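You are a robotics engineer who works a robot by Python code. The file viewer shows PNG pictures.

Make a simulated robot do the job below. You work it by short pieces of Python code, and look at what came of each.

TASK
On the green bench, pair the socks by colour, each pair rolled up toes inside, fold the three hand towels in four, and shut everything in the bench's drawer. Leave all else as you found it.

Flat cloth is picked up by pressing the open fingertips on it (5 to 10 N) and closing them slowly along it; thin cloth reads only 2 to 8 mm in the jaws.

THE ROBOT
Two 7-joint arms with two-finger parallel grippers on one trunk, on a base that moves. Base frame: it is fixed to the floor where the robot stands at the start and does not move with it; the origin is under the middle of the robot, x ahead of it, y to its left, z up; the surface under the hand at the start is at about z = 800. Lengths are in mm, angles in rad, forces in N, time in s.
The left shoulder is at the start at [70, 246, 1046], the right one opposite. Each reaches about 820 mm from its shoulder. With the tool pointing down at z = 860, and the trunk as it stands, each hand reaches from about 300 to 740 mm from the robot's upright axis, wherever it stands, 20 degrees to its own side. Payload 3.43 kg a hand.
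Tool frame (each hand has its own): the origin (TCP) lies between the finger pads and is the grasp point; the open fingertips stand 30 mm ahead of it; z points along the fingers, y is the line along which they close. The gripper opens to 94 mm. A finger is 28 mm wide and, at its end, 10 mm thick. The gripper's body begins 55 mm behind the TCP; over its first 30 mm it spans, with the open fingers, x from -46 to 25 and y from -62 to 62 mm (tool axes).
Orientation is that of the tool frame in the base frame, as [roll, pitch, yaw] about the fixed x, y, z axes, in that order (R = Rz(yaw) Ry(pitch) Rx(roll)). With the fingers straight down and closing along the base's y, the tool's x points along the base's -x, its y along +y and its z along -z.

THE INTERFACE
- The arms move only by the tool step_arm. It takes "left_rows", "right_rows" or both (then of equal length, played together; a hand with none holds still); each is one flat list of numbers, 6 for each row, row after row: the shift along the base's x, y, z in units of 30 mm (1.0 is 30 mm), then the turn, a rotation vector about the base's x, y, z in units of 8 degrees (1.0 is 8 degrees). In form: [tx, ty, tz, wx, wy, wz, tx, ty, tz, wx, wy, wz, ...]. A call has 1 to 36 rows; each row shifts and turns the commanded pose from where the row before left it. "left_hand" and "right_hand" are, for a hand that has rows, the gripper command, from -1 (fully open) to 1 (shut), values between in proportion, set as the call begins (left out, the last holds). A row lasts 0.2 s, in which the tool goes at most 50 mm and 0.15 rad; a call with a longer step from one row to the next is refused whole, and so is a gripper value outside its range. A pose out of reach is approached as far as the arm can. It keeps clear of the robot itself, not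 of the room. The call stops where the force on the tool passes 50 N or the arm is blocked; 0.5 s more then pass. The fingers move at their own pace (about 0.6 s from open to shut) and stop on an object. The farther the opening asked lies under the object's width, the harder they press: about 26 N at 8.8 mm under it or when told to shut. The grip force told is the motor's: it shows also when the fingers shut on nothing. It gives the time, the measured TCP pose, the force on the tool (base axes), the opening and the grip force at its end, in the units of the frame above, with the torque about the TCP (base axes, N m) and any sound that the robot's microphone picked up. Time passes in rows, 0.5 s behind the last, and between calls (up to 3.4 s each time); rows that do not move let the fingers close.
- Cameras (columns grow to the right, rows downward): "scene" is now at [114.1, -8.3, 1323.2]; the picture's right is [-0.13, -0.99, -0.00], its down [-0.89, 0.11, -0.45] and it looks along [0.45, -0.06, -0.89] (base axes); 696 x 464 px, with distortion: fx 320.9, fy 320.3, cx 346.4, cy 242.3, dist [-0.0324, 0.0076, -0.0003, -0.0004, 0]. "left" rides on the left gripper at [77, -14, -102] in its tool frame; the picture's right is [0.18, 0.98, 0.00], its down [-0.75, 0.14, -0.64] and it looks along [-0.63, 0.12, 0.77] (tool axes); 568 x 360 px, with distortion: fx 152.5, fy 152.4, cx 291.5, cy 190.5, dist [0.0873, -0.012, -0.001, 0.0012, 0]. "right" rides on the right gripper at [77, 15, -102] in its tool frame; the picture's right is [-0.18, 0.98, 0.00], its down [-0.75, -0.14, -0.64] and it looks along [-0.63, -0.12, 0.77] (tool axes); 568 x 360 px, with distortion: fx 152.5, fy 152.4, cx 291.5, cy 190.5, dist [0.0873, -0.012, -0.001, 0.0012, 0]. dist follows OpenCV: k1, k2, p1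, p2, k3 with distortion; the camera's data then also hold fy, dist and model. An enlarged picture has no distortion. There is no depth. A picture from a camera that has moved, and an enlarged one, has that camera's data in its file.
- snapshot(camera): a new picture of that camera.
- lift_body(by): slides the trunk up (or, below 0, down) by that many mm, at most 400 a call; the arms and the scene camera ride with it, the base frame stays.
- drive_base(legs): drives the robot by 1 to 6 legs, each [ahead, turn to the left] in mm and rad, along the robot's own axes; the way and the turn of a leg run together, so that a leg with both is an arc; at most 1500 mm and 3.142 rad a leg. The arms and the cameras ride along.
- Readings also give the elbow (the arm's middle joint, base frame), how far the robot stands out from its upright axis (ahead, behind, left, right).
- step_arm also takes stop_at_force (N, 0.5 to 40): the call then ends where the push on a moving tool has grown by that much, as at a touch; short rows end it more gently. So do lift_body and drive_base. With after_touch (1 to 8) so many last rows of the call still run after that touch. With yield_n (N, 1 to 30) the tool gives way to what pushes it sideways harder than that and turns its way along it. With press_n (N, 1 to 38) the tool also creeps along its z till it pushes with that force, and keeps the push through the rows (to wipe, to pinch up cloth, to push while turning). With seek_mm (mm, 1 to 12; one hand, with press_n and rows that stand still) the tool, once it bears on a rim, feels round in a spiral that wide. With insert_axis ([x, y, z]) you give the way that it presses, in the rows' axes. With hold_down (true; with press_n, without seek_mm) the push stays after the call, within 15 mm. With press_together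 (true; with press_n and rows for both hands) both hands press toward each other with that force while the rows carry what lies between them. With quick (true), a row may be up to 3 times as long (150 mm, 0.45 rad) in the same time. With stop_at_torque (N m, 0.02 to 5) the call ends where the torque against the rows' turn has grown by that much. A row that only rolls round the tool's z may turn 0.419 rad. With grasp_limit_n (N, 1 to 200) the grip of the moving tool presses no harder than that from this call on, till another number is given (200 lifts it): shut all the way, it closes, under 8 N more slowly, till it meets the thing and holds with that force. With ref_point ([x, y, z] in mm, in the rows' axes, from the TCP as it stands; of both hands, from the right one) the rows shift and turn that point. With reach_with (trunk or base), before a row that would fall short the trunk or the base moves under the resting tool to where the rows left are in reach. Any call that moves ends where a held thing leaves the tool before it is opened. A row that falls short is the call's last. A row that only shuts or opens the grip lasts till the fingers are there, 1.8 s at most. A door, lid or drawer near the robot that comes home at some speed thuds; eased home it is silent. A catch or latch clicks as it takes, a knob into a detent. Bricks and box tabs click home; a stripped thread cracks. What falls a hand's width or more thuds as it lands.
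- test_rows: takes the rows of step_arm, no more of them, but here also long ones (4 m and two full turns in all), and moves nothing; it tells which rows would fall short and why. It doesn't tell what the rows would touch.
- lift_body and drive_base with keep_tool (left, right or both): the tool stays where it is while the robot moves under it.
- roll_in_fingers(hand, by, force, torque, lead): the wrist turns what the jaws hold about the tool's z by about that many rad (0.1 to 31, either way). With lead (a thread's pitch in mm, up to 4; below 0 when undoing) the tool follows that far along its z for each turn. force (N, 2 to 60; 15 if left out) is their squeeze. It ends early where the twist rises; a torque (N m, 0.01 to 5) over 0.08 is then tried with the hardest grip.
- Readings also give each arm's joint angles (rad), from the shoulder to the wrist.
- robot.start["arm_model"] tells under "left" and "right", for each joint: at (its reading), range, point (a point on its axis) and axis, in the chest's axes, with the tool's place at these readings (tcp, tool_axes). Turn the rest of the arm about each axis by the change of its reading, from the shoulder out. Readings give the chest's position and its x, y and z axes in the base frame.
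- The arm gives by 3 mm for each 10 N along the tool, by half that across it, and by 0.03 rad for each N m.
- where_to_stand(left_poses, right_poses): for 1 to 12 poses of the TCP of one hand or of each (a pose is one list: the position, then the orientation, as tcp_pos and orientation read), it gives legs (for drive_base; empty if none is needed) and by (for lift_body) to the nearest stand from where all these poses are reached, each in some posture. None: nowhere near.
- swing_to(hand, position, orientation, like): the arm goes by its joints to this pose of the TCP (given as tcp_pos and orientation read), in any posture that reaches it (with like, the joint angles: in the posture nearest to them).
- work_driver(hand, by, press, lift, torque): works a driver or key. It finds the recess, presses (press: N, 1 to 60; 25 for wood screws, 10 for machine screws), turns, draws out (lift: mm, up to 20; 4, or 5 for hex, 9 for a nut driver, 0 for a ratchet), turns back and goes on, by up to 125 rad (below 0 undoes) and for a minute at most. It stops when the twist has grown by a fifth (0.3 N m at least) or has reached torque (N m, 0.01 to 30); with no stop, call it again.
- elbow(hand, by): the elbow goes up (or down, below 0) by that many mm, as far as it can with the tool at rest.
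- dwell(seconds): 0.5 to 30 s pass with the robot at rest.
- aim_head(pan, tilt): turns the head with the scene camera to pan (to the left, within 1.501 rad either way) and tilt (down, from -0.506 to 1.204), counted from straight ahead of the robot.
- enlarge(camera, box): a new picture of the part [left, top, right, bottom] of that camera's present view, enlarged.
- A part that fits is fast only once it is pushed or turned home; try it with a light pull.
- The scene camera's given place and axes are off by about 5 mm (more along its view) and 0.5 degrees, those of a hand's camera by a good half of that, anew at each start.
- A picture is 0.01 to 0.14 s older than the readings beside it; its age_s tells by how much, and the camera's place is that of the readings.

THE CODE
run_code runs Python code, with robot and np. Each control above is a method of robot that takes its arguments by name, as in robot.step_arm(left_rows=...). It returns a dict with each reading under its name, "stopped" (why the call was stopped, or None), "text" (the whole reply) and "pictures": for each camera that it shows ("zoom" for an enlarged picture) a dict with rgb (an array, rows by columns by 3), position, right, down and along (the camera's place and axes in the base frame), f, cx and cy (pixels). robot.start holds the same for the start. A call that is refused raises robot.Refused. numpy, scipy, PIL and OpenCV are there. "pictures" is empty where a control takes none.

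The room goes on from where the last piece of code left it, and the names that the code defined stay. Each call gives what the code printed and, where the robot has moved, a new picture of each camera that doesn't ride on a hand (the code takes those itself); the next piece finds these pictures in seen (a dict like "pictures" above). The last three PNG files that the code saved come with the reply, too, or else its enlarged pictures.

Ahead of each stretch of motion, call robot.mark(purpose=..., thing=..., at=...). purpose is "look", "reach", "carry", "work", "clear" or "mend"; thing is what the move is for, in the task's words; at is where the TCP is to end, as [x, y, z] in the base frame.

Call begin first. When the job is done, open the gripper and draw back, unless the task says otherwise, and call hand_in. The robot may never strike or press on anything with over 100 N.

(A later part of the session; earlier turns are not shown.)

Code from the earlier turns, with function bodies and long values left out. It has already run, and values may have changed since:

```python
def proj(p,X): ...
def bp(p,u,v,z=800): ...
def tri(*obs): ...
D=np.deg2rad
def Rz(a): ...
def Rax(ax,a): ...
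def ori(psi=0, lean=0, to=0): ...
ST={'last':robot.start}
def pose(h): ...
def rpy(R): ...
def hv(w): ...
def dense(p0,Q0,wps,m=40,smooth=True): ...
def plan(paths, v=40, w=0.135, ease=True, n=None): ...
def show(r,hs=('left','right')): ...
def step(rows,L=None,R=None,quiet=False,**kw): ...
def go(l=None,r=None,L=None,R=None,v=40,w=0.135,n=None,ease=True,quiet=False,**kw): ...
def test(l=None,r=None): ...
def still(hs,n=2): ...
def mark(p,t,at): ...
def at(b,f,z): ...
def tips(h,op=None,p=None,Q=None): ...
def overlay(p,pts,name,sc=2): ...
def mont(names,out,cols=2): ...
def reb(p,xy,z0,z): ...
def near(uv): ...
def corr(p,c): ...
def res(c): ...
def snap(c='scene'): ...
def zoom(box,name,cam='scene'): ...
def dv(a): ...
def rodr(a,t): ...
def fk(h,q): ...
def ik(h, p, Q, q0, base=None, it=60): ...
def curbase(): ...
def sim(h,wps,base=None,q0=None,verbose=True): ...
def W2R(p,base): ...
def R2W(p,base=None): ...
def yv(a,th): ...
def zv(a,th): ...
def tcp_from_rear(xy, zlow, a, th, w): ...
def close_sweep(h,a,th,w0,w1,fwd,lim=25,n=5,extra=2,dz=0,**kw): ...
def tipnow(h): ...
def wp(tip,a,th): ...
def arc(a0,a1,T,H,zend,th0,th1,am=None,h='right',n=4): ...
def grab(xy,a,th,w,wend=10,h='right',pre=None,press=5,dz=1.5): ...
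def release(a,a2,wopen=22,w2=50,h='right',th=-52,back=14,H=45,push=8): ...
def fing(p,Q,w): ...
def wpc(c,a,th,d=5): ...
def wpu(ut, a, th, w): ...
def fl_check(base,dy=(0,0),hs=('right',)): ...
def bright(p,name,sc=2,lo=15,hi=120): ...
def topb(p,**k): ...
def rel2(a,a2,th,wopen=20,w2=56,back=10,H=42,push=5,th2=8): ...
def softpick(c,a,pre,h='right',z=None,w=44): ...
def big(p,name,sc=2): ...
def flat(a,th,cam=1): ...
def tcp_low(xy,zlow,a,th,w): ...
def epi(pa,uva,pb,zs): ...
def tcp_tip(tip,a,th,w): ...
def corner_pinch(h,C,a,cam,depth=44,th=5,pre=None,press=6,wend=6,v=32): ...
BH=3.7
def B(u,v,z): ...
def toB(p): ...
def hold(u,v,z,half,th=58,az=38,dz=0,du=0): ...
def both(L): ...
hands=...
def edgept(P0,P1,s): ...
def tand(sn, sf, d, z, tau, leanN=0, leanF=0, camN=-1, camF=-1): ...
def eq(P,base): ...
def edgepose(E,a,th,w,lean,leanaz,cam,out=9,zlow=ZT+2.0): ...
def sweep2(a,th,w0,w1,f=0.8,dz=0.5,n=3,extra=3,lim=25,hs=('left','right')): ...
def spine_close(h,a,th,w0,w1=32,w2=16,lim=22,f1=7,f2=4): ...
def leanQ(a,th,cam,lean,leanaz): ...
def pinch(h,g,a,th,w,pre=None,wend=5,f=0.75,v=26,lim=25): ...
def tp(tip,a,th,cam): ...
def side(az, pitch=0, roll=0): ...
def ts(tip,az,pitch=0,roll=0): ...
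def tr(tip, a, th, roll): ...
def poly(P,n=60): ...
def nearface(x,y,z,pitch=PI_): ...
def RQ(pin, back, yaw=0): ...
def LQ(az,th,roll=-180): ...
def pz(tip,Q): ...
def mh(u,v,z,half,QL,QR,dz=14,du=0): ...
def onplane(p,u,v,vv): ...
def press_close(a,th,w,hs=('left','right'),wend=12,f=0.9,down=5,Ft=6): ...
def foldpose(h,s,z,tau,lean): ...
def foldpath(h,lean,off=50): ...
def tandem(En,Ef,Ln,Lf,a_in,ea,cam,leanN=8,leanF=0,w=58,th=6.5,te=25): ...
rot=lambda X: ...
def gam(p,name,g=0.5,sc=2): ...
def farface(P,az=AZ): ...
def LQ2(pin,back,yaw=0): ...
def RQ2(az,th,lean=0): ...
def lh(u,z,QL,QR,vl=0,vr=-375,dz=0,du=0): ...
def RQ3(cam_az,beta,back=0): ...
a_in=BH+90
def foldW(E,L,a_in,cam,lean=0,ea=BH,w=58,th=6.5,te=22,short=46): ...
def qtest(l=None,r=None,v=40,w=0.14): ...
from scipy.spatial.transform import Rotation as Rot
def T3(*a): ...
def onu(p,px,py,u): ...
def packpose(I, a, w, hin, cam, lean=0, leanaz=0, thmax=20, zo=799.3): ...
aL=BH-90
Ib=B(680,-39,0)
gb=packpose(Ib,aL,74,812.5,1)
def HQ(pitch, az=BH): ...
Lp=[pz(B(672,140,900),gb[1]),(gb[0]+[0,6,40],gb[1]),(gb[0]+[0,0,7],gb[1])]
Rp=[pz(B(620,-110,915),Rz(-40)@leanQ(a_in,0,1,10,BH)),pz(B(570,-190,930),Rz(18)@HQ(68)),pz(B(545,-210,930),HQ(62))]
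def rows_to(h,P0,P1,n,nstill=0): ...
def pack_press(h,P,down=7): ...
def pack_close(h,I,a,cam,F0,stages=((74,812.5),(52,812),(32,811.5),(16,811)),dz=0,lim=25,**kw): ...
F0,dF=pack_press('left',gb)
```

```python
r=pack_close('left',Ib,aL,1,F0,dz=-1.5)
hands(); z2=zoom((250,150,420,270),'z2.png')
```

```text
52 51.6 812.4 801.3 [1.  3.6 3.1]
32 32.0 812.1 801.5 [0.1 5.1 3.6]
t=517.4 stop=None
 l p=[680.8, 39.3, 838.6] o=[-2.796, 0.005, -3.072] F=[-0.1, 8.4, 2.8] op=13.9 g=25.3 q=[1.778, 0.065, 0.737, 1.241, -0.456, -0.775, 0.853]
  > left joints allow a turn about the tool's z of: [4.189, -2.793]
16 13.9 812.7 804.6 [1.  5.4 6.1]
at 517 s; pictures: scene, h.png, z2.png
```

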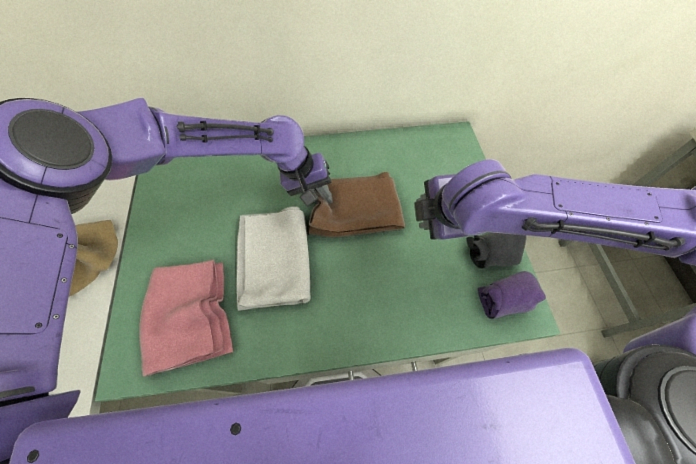

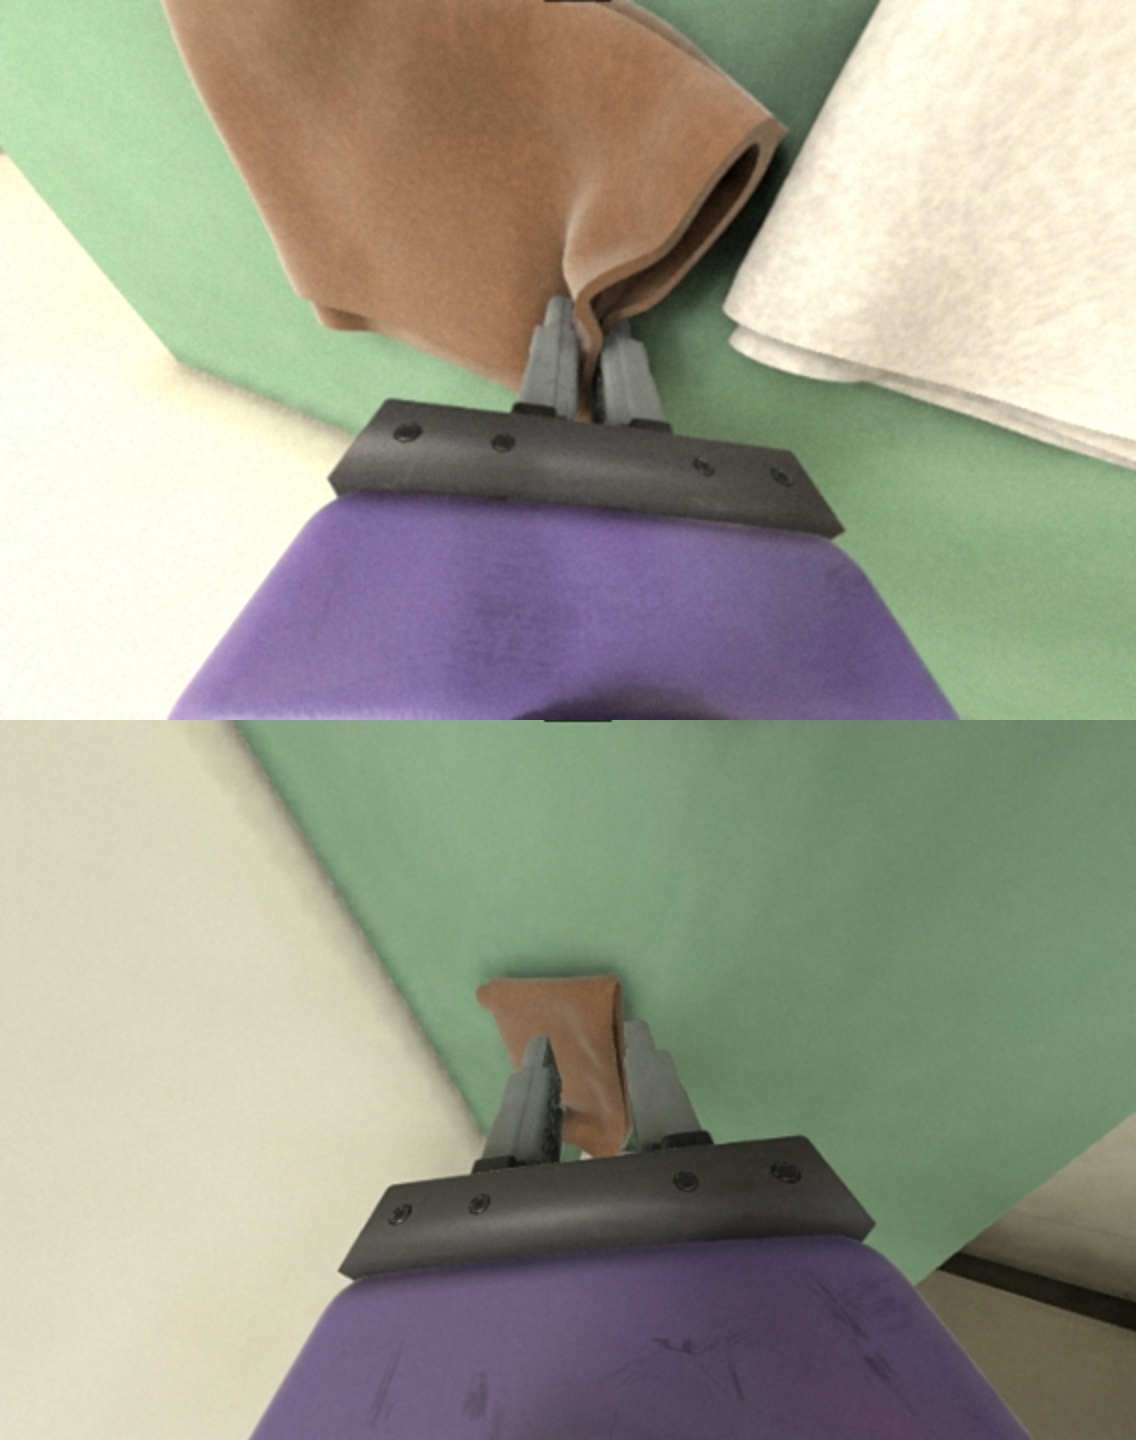

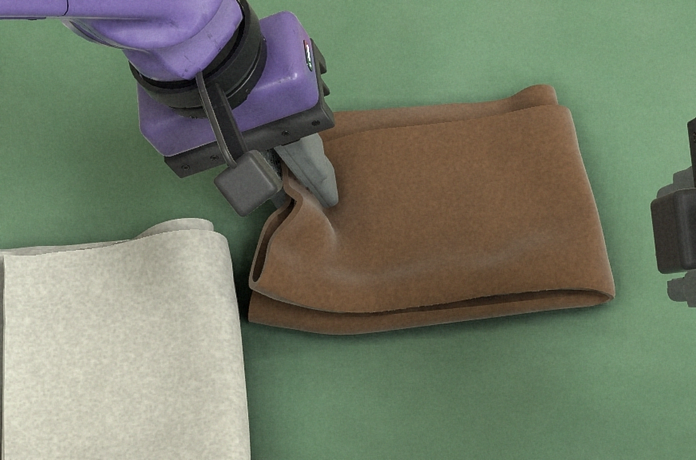

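```python
Wl=[pz(B(680,-38,845),flat(aL,17,1)),pz(B(678,-65,895),flat(aL,12,1))]
print(qtest(l=Wl))
mark('carry','brown towel',B(680,-90,1010))
r=go(l=Wl,v=16)
hands(); z2=zoom((250,130,420,270),'z2.png')
```

```text
every row is in reach
t=519.3 stop=None
 l p=[679.8, -5.0, 920.6] o=[-2.925, -0.007, -3.077] F=[-0.5, 2.4, -4.7] op=13.4 g=24.0 q=[1.946, -0.084, 0.77, 1.182, -0.349, -1.038, 1.075]
  > left joints allow a turn about the tool's z of: [4.538, -2.269]
at 519 s; pictures: scene, h.png, z2.png
```

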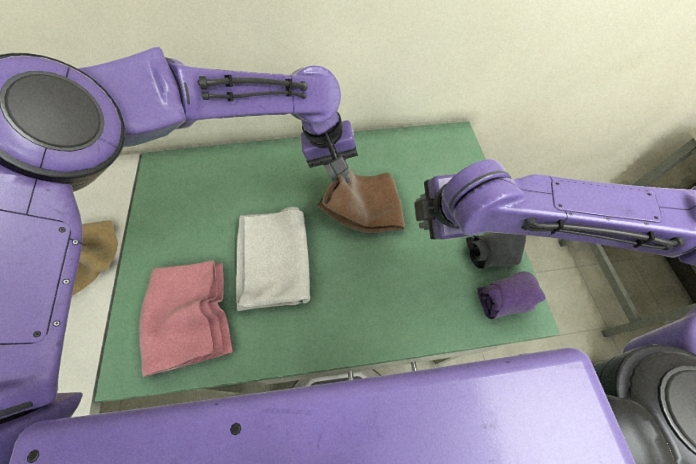

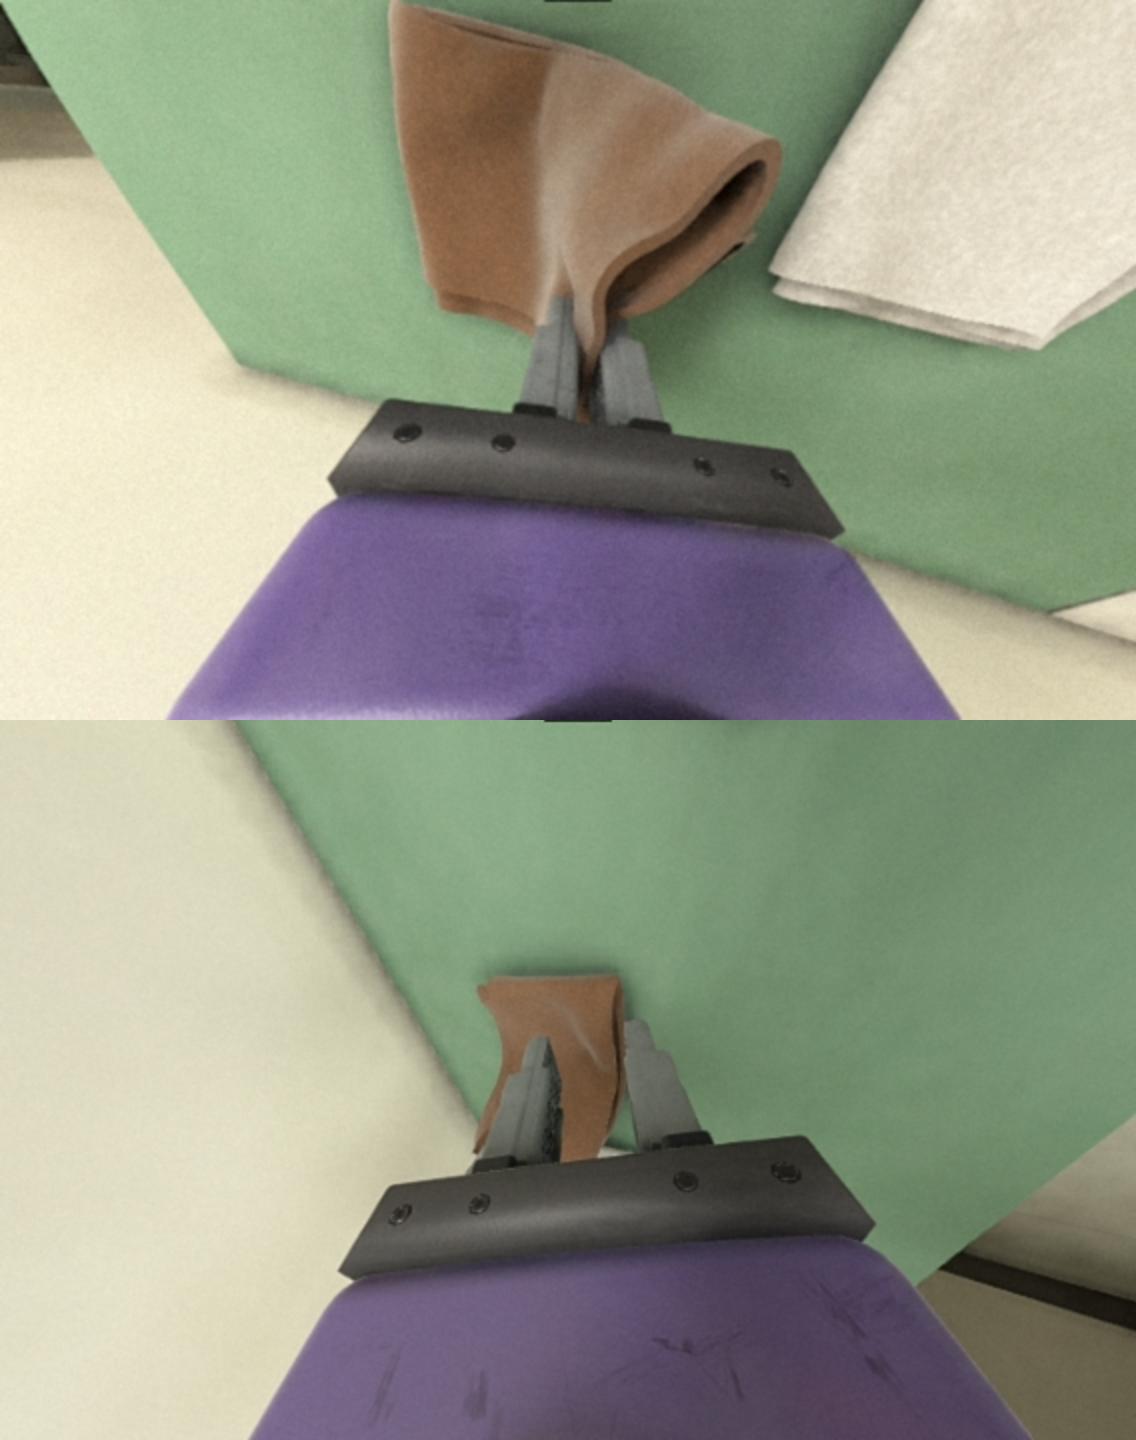

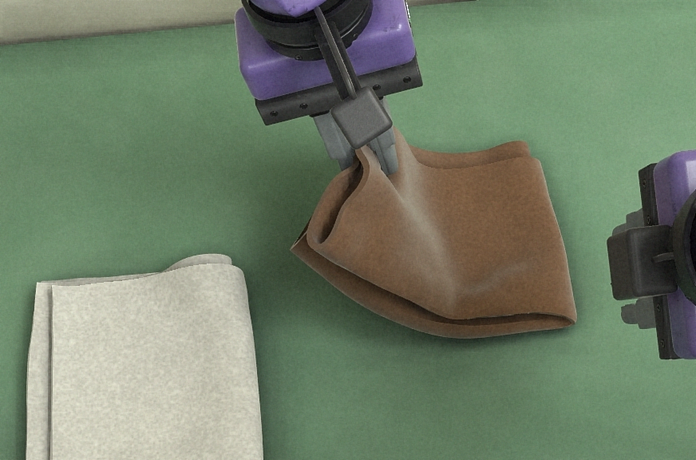

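```python
print(curbase())
Wl=[pz(B(672,-92,950),flat(aL,9,1)),pz(B(660,-85,1005),flat(aL,6,1)),pz(B(630,10,1040),flat(aL,4,1)),pz(B(600,140,1045),flat(aL,3,1))]
print(qtest(l=Wl))
def hp(u,pitch,v=-130,z=648,d=14):   # bar centre d mm behind the fingertips
    Q=HQ(pitch); return (B(u,v,z)-(30-d)*Q[:,2],Q)
for bx in(-110,-140,-170):
    base=(bx,23-(128-bx)*np.sin(D(3.2)),3.3,1170)
    for pit in(50,60):
        Wd=[eq(P,base) for P in[hp(200,pit,z=850),hp(230,pit,z=700),hp(277,pit),hp(150,pit),hp(27,pit)]]
        print(bx,pit,qtest(r=Wd)[:260])
```

```text
(128.3, 22.5, np.float64(3.20856365273261), 1170.6)
every row is in reach
-110 50 right hand would fall short: row 1, 2, 3, 4 (row 1: joint 4 at its end (1 is at the shoulder); short by 48.0 mm and 0.052 rad; another posture of the arm reaches the last pose; with reach_with the robot looks for a place from which the rows are in reach)
-110 60 right hand would fall short: row 1, 2, 3, 4 (row 1: joint 4 at its end (1 is at the shoulder); short by 50.0 mm and 0.017 rad; another posture of the arm reaches the last pose; with reach_with the robot looks for a place from which the rows are in reach)
-140 50 right hand would fall short: row 1, 2, 3, 4 (row 1: joint 4 at its end (1 is at the shoulder); short by 46.0 mm and 0.052 rad; another posture of the arm reaches the last pose; with reach_with the robot looks for a place from which the rows are in reach)
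-140 60 right hand would fall short: row 1, 2, 3 (row 1: joint 4 at its end (1 is at the shoulder); short by 46.0 mm and 0.017 rad; another posture of the arm reaches the last pose; with reach_with the robot looks for a place from which the rows are in reach)
-170 50 right hand would fall short: row 1, 2, 3 (row 1: joint 4 at its end (1 is at the shoulder); short by 43.0 mm and 0.07 rad; another posture of the arm reaches the last pose; with reach_with the robot looks for a place from which the rows are in reach)
-170 60 right hand would fall short: row 1, 2 (row 1: joint 4 at its end (1 is at the shoulder); short by 43.0 mm and 0.017 rad; another posture of the arm reaches the last pose; with reach_with the robot looks for a place from which the rows are in reach)
at 519 s; pictures: scene
```

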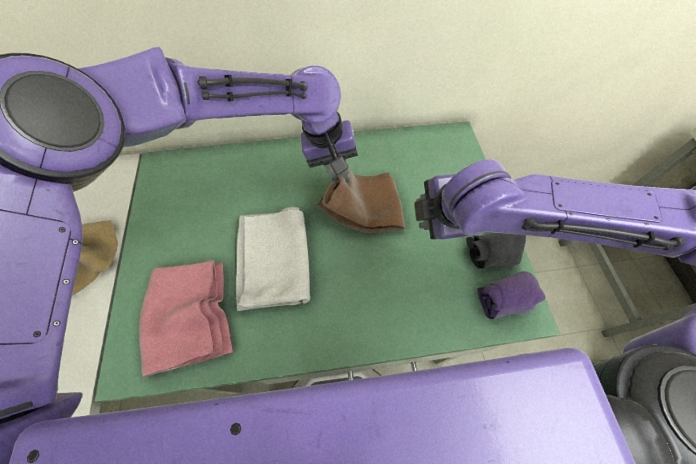

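```python
for bx in(-130,-160,-190):
    base=(bx,22.5-(128-bx)*np.sin(D(3.2)),3.3,1170)
    for pit in(50,60):
        u0=545-(128-bx)
        Wd=[eq(P,base) for P in[pz(B(u0-5,-200,860),HQ(62)),hp(245,pit,z=720,v=-150),hp(277,pit),hp(150,pit),hp(27,pit),hp(-20,pit)]]
        print(bx,pit,qtest(r=Wd)[:200])
```

```text
-130 50 right hand would fall short: row 17 (row 17: the arm would meet the robot's body; short by 4.0 mm and 0.0 rad; no clear posture reaches the last pose from here; it does with the base -100.0 mm ahead a
-130 60 every row is in reach
-160 50 every row is in reach
-160 60 every row is in reach
-190 50 every row is in reach
-190 60 every row is in reach
at 519 s; pictures: scene
```

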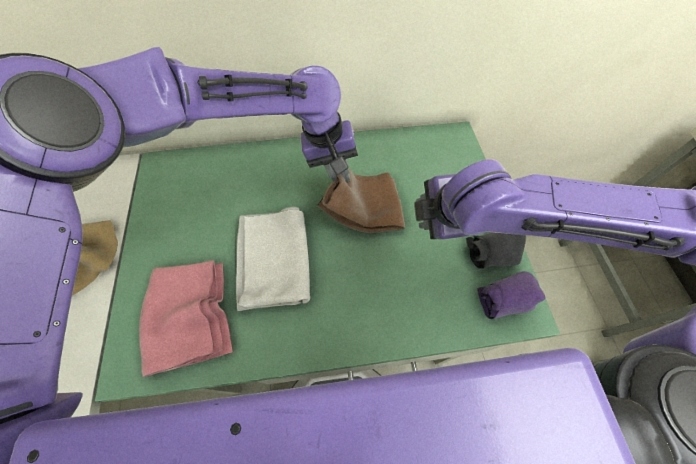

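```python
bx=-135; base=(bx,22.5-(128-bx)*np.sin(D(3.2)),3.3,1170)
for th in(0,10,18):
    P=(np.array([530,-332,831.]),ori(3+90,th,3)); print('black',th,qtest(r=[eq(P,base)])[:150])
    P=(np.array([530,-332,831.]),ori(3-90,th,3)); print('black-',th,qtest(r=[eq(P,base)])[:150])
Pw=packpose(B(505,100,0),BH,74,812.5,1); print('white',qtest(l=[eq((Pw[0]+[0,0,100],Pw[1]),base),eq(Pw,base)])[:200])
Wd=[pz(B(200,100,1000),flat(aL,3,1)),pz(B(200,110,830),flat(aL,3,1)),pz(B(200,20,720),flat(aL,-10,1)),pz(B(200,-60,665),flat(aL,-20,1)),pz(B(200,-120,670),flat(aL,-5,1))]
print('drawer',qtest(l=[eq(P,base) for P in Wd])[:250])
```

```text
black 0 every row is in reach
black- 0 right hand would fall short: row 18, 19, 20, 21, 22, 23 (row 18: joint 3, 7 at its end (1 is at the shoulder); short by 13.0 mm and 0.122 rad; another
black 10 every row is in reach
black- 10 right hand would fall short: row 17, 18, 19, 20, 21, 22, 23 (row 17: joint 7 at its end (1 is at the shoulder); short by 3.0 mm and 0.035 rad; another
black 18 every row is in reach
black- 18 right hand would fall short: row 18, 19, 20, 21, 22, 23 (row 18: joint 7 at its end (1 is at the shoulder); short by 11.0 mm and 0.105 rad; another po
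white every row is in reach
drawer every row is in reach
at 519 s; pictures: scene
```

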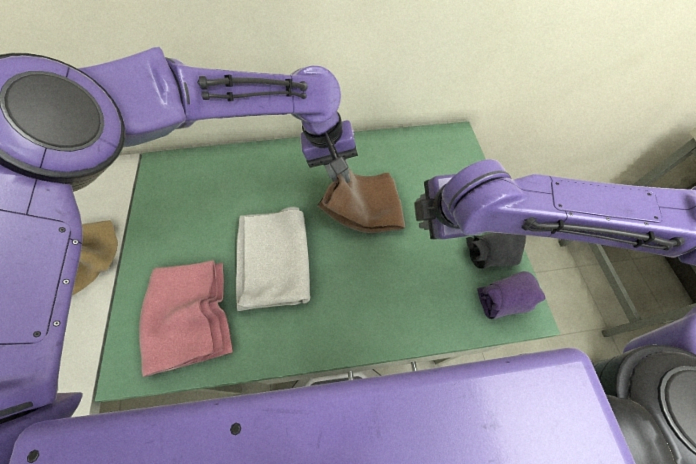

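```python
mark('carry','brown towel',Wl[-1][0])
r=go(l=Wl,v=20)
p=snap('scene'); big(p,'s.png',2); hands()
```

```text
t=523.6 stop=None
 l p=[590.3, 192.8, 1074.9] o=[-3.087, -0.002, -3.077] F=[-1.0, 2.3, -3.9] op=13.2 g=22.6 q=[2.559, 0.476, 0.66, 1.859, -0.36, -1.323, 1.154]
  > left joints allow a turn about the tool's z of: [5.411, -2.618]
at 526 s; pictures: scene, s.png, h.png
```

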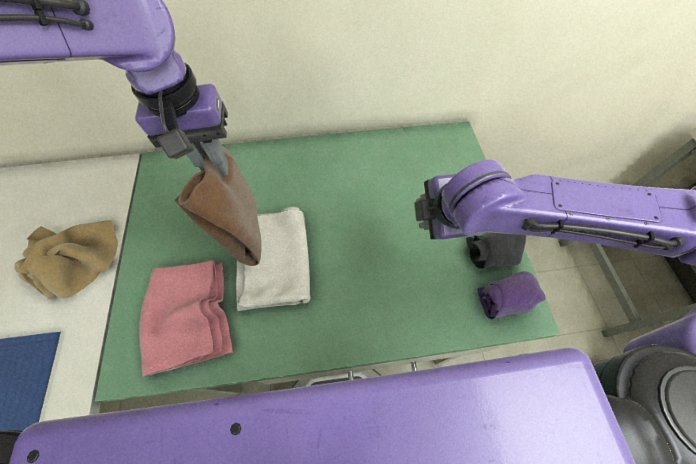

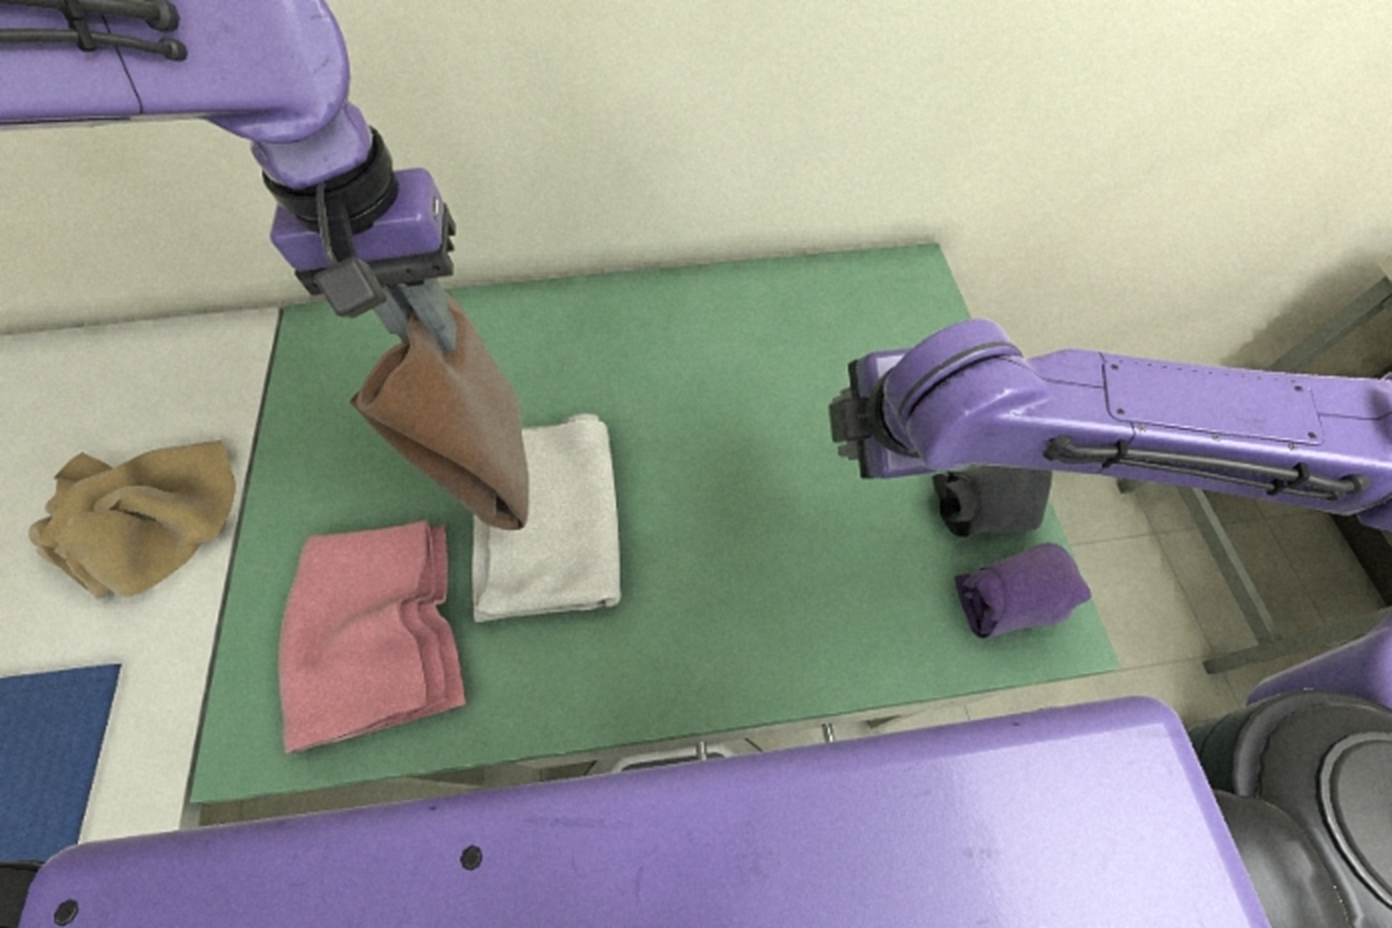

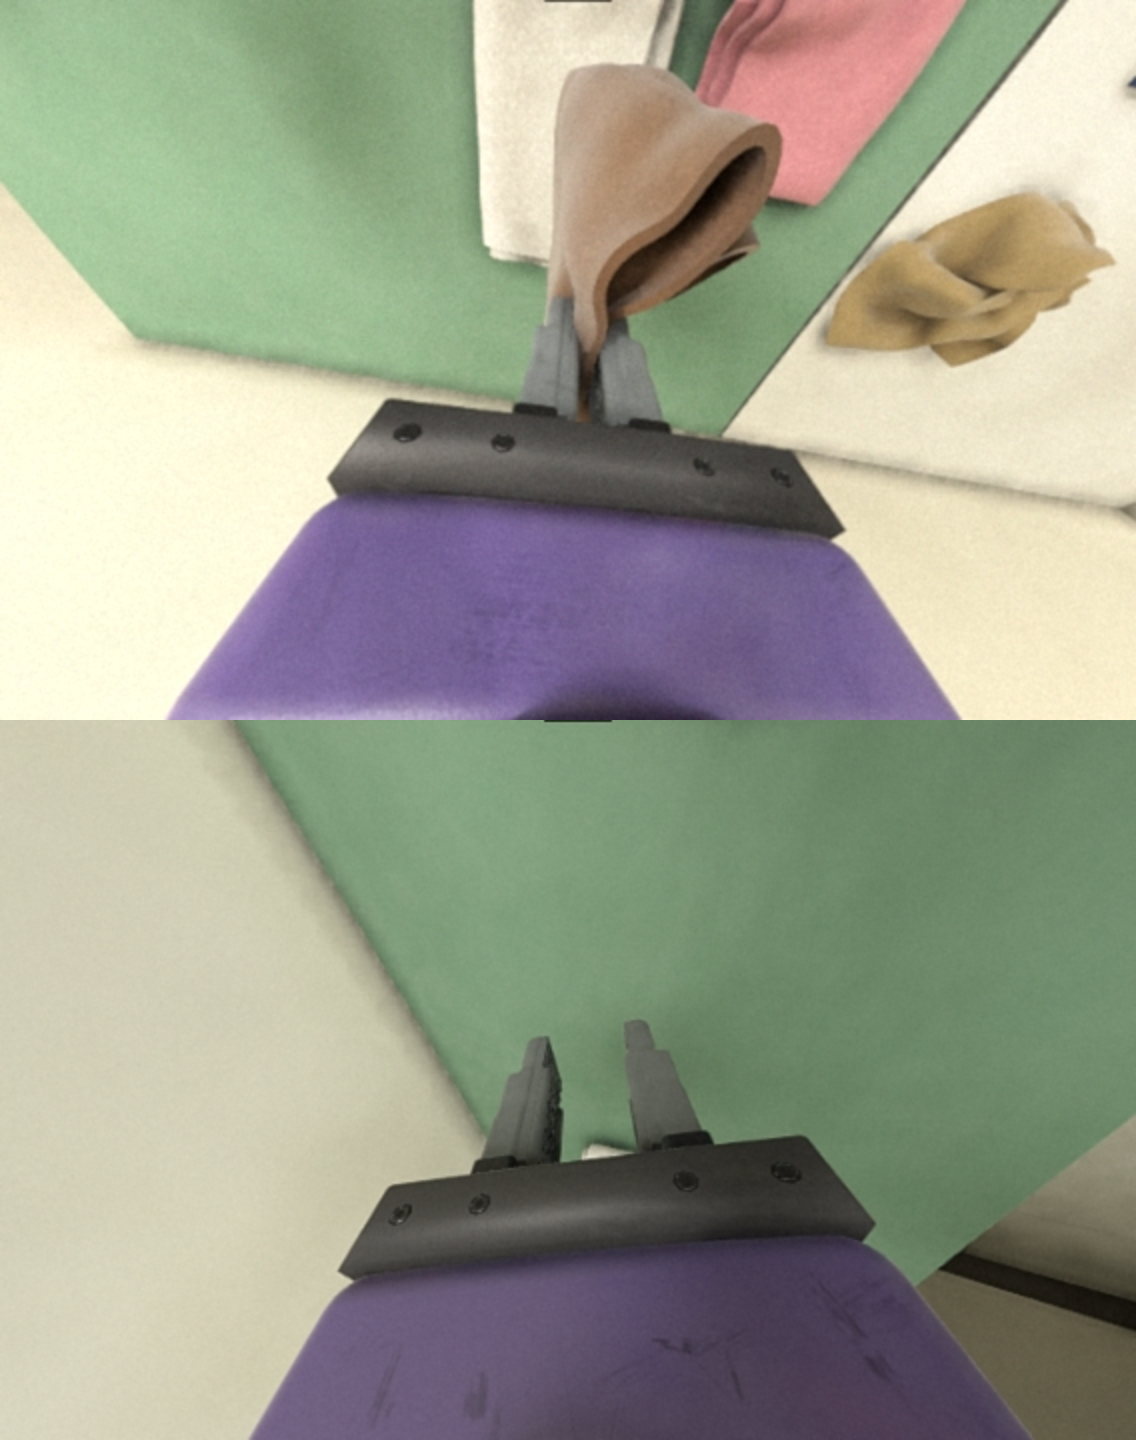

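```python
ZH0=zoom((330,345,440,395),None); PH0=snap('scene')
mark('reach','drawer',B(285,-200,956))
r=robot.drive_base(legs=[[-263,0]]); ST['last']=r; print(r['stopped'],r['robot x, y, heading'],r['chest position'],r['left_opening'])
p=snap('scene'); big(p,'s.png',2); PH1=p; hands()
```

```text
None [-127.8, 7.9, 0.056] [-131.4, 8.0, 1170.6] 13.2
at 533 s; pictures: scene, s.png, h.png
```

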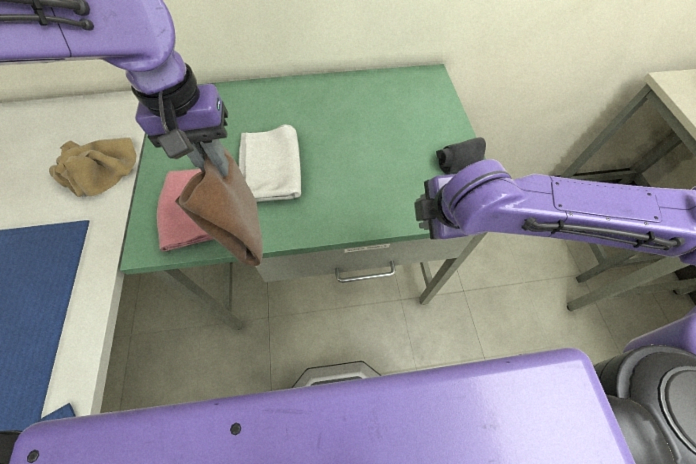

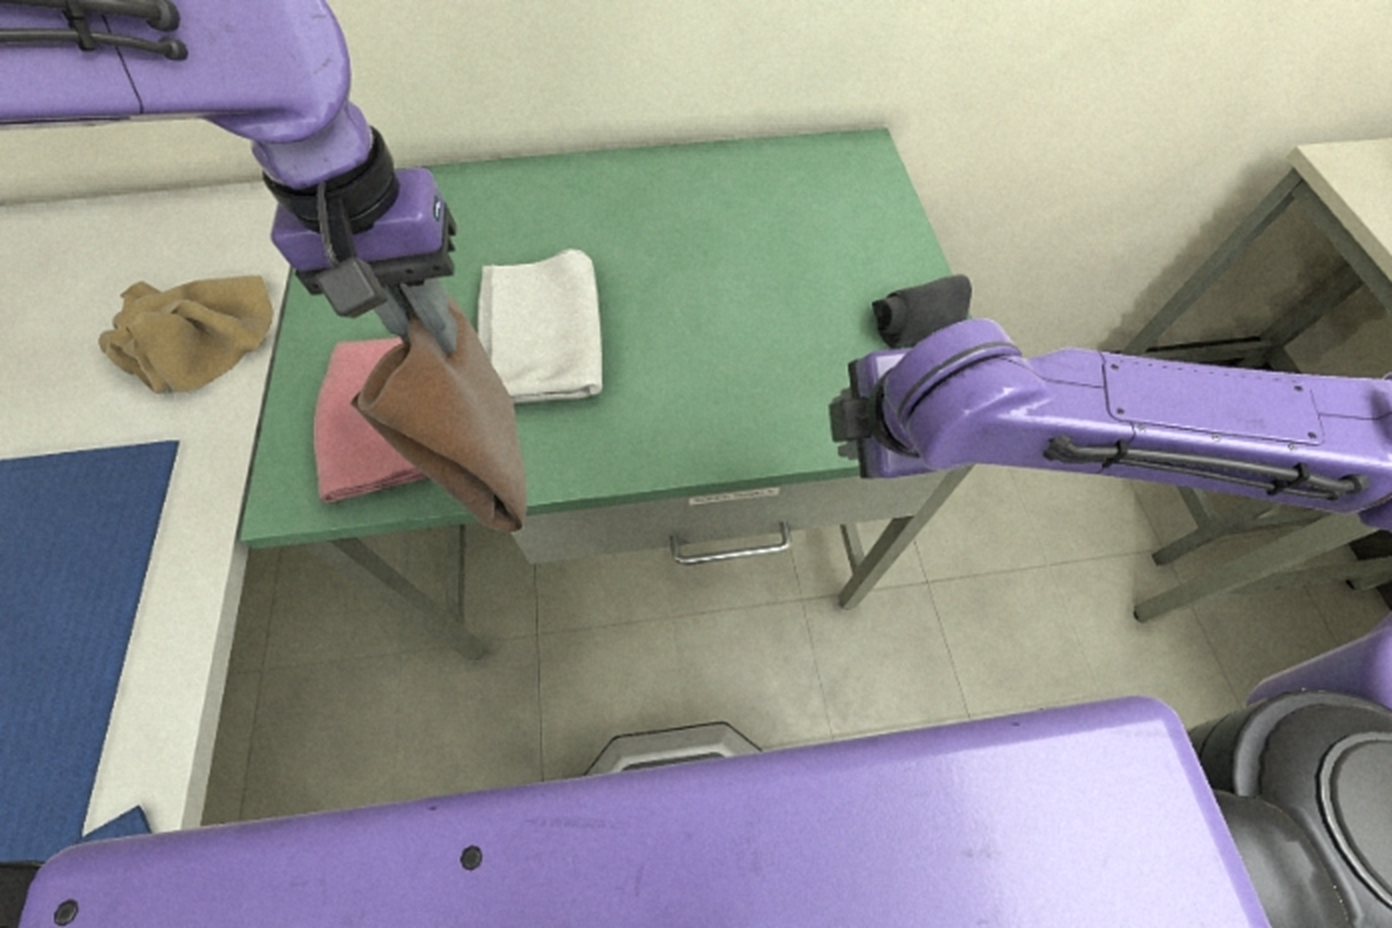

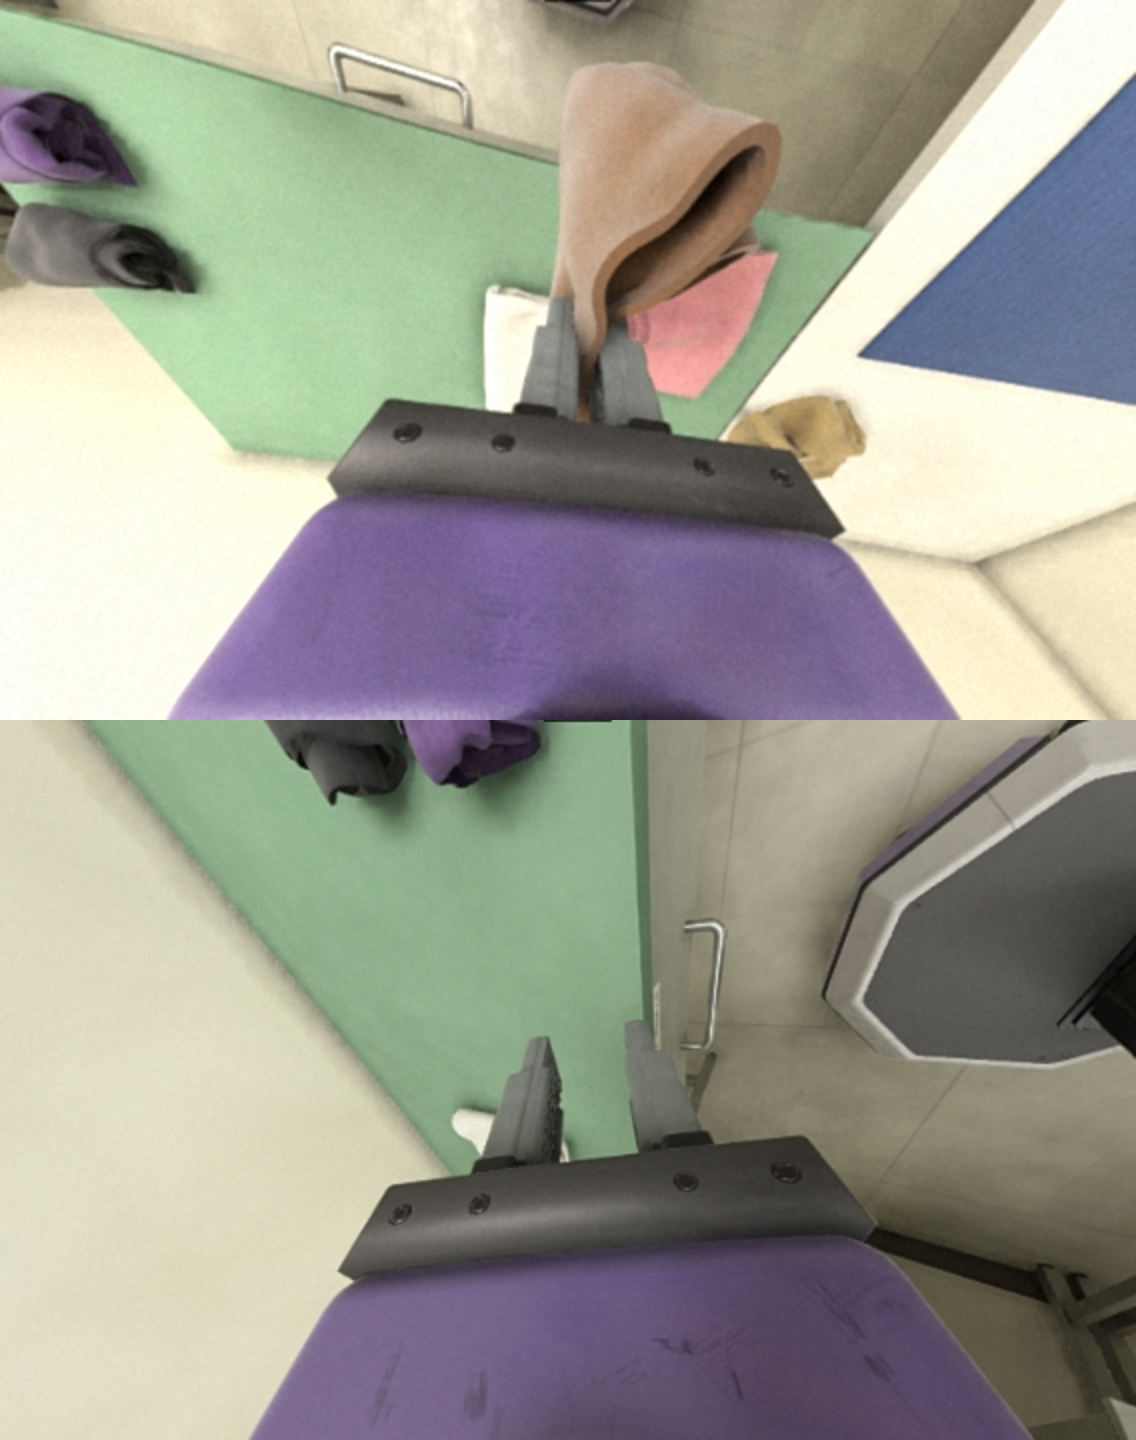

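```python
Za=zoom((320,235,410,295),'z1.png'); Zb=zoom((150,5,250,68),'z2.png','left'); Zc=zoom((290,85,430,175),'z3.png','right')
```

```text
at 533 s; pictures: z1.png, z2.png, z3.png
```

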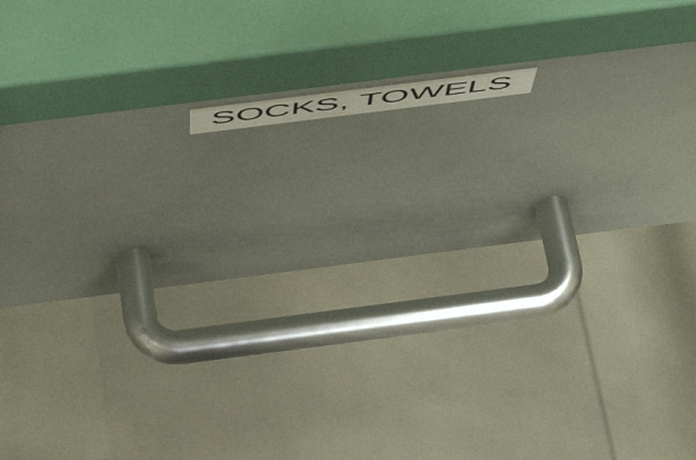

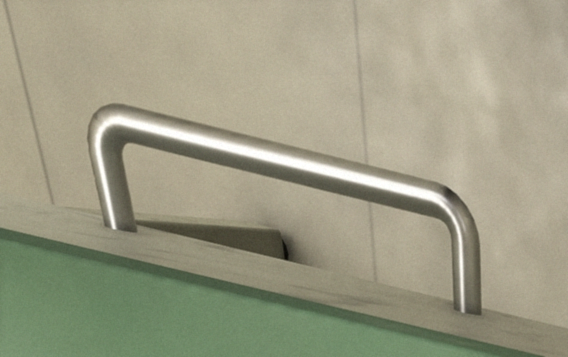

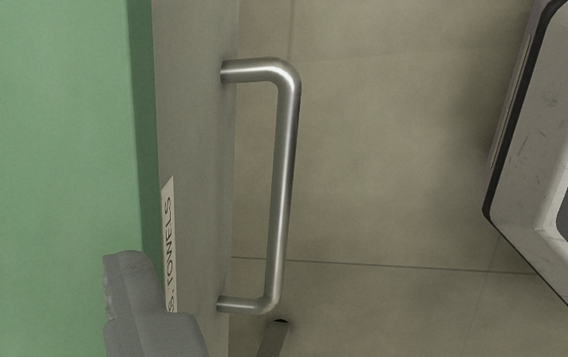

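```python
for nm,a in [('L corner',[(Za,141,351),(Zb,463,205),(Zc,271,307)]),('R corner',[(Za,568,293),(Zb,103,118),(Zc,291,70)]),
             ('L foot',[(Za,133,259),(Zb,467,312),(Zc,219,304)]),('R foot',[(Za,552,206),(Zb,121,229),(Zc,222,71)])]:
    t=tri(*a); t2=tri(*a[1:]); print(nm,toB(t[0]).round(1),np.round(t[1],1),'hands only',toB(t2[0]).round(1),np.round(t2[1],1))
t=tri((Za,537,67),(Zc,163,187)); print('label tr',toB(t[0]),t[1])
t=tri((Za,531,93),(Zc,174,177)); print('label br',toB(t[0]),t[1])
uf=312
for nm,uv in[('bl',(529,564)),('br',(915,516)),('tr',(947,473))]:
    print(nm,toB(onu(PH1,uv[0]/2,uv[1]/2,uf)).round(0))
print(toB(bp(PH1,243/2,541/2,800)),toB(bp(PH1,887/2,128/2,800)))
```

```text
L corner [273.8 -39.1 648.8] [2.9 1.7 1.6] hands only [272.8 -40.3 647.8] [0.5 0.5]
R corner [ 273.8 -186.3  650.2] [2.7 1.7 1.6] hands only [ 272.7 -187.   648.1] [0.5 0.5]
L foot [308.7 -39.3 649.4] [1.1 0.3 0.9] hands only [308.2 -39.6 648.9] [0.3 0.3]
R foot [ 308.9 -188.4  649. ] [1.5 1.3 1. ] hands only [ 308.5 -189.1  648.4] [0.8 0.8]
label tr [ 310.18301351 -168.05194676  757.49098943] [1.881780908670162, 1.8817809086700155]
label br [ 308.62793157 -167.47488556  743.74966996] [1.304826112433754, 1.3048261124337215]
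bl [312. 159. 615.]
br [ 312. -385.  611.]
tr [ 312. -384.  741.]
[304.97430838 426.55967798 800.        ] [ 904.85102095 -460.95979214  800.        ]
at 533 s; pictures: none, as the robot has not moved
```

```python
def hp(u,pitch=60,v=-116,z=648.5,d=15):
    Q=HQ(pitch); return (B(u,v,z)-(30-d)*Q[:,2],Q)
G=hp(273.3); zt=G[1][:,2]
Wd=[pz(B(268,-195,860),HQ(62)),(G[0]-85*zt+B(0,-15,0)-B(0,0,0),G[1]),(G[0]-40*zt,G[1])]
print(toB(tipnow('right')),qtest(r=Wd+[G,hp(0)]))
mark('reach','drawer',G[0])
r=go(r=Wd,R=29,v=32)
pr=snap('right'); big(pr,'h.png',2)
for pt in (B(273.3,-45,648.5),B(273.3,-116,648.5),B(273.3,-180,648.5)): print(proj(pr,pt)*2)
```

```text
[ 286.03382213 -208.05160556  929.46825744] every row is in reach
t=535.2 stop=None
 r p=[251.9, -87.0, 696.4] o=[-2.62, 0.004, -1.51] F=[-0.6, -5.0, -3.0] op=29.0 g=0.0 q=[0.946, 0.7, 1.206, 1.967, -2.555, -1.401, 0.607]
  > right joints allow a turn about the tool's z of: [3.142, -4.189]
[601.98007352 399.68389513]
[583.1981283  308.84317875]
[554.2705414 166.275213 ]
at 535 s; pictures: scene, h.png
```

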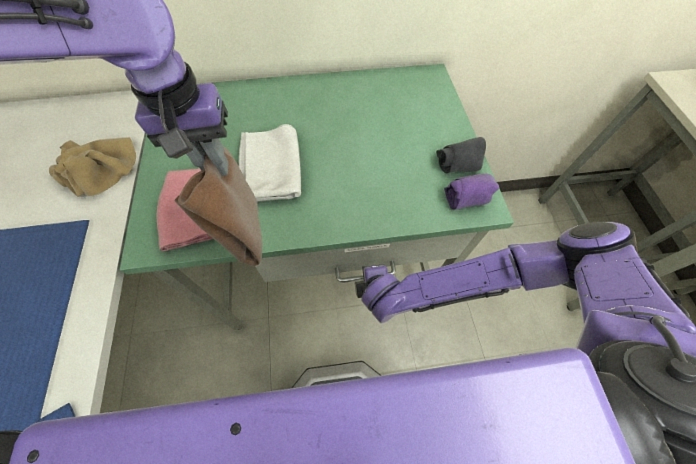

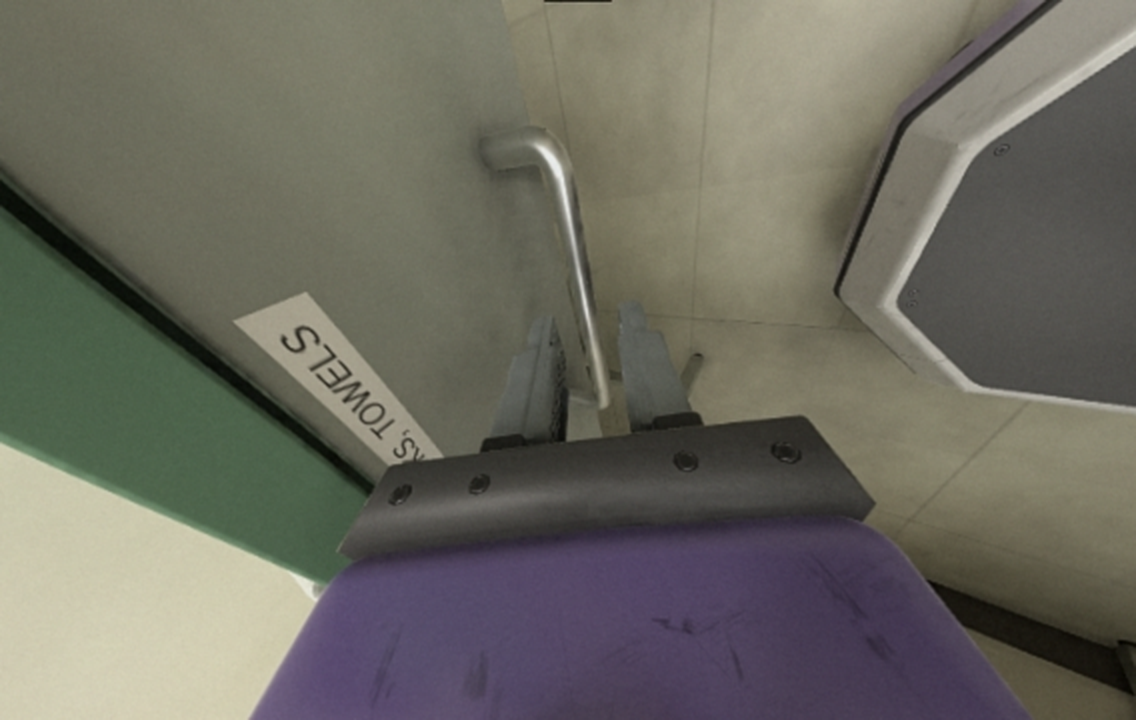

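```python
r=go(r=[G],v=14,quiet=True); print(r['right_ft_force'])
r=step(still(('right',),2),R=0,grasp_limit_n=40)
print(toB(pose('right')[0]))
if 5<r['right_opening']<14:
    mark('work','drawer',hp(273.3-275)[0])
    rw=np.zeros((28,6)); rw[:,:3]=-dv(BH)*(275/28)/30
    r=step({'right':rw},yield_n=8,stop_at_force=28)
    print(r['text'][:600]); print(toB(pose('right')[0]))
    p=snap('scene'); big(p,'s.png',2); hands()
```

```text
[-0.4, -5.0, -3.1]
t=537.2 stop=None
 r p=[273.3, -85.6, 662.7] o=[-2.611, -0.007, -1.501] F=[0.9, -5.0, -0.4] op=11.8 g=25.7 q=[0.937, 0.627, 1.18, 1.805, -2.602, -1.288, 0.579]
  > right joints allow a turn about the tool's z of: [3.142, -4.712]
[ 266.36745288 -116.03115981  662.7       ]
t=548.6 stop=None
 r p=[0.1, -102.9, 662.6] o=[-2.611, -0.007, -1.503] F=[3.5, -3.0, 4.1] op=11.8 g=26.0 q=[0.532, 0.611, 0.901, 2.082, -2.882, -1.923, 1.182]
  > right joints allow a turn about the tool's z of: [1.745, -3.491]
time_s: 548.6
left_tcp_pos: [329.3, 176.7, 1075.3]
left_orientation: [-3.091, 0.0, -3.077]
left_ft_force: [-1.0, 2.8, -4.0]
left_torque: [-0.47, -0.25, -0.05]
left_opening: 13.2
left_grasp_force: 23.9
left_joint angles: [2.564, 0.475, 0.66, 1.861, -0.358, -1.323, 1.155]
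left_elbow: [81.0, 383.0, 1380.0]
right_tcp_pos: [0.1, -102.9, 662.6]
right_orientation: [-2.611, -0.007, -1.503]
right_ft_force: [3.5, -3.0, 4.1]
right_torque: [0.02, -0.11, -0.06]
right_opening: 11.8
right_grasp_force: 26.0
right_joint angles: [0.532, 0.611, 0.901, 2.082, -2.882, -1.923, 1.182]
right_elbow: [70.0, -375.0, 944
[  -7.37950296 -115.66487339  662.6       ]
at 549 s; pictures: scene, s.png, h.png
```

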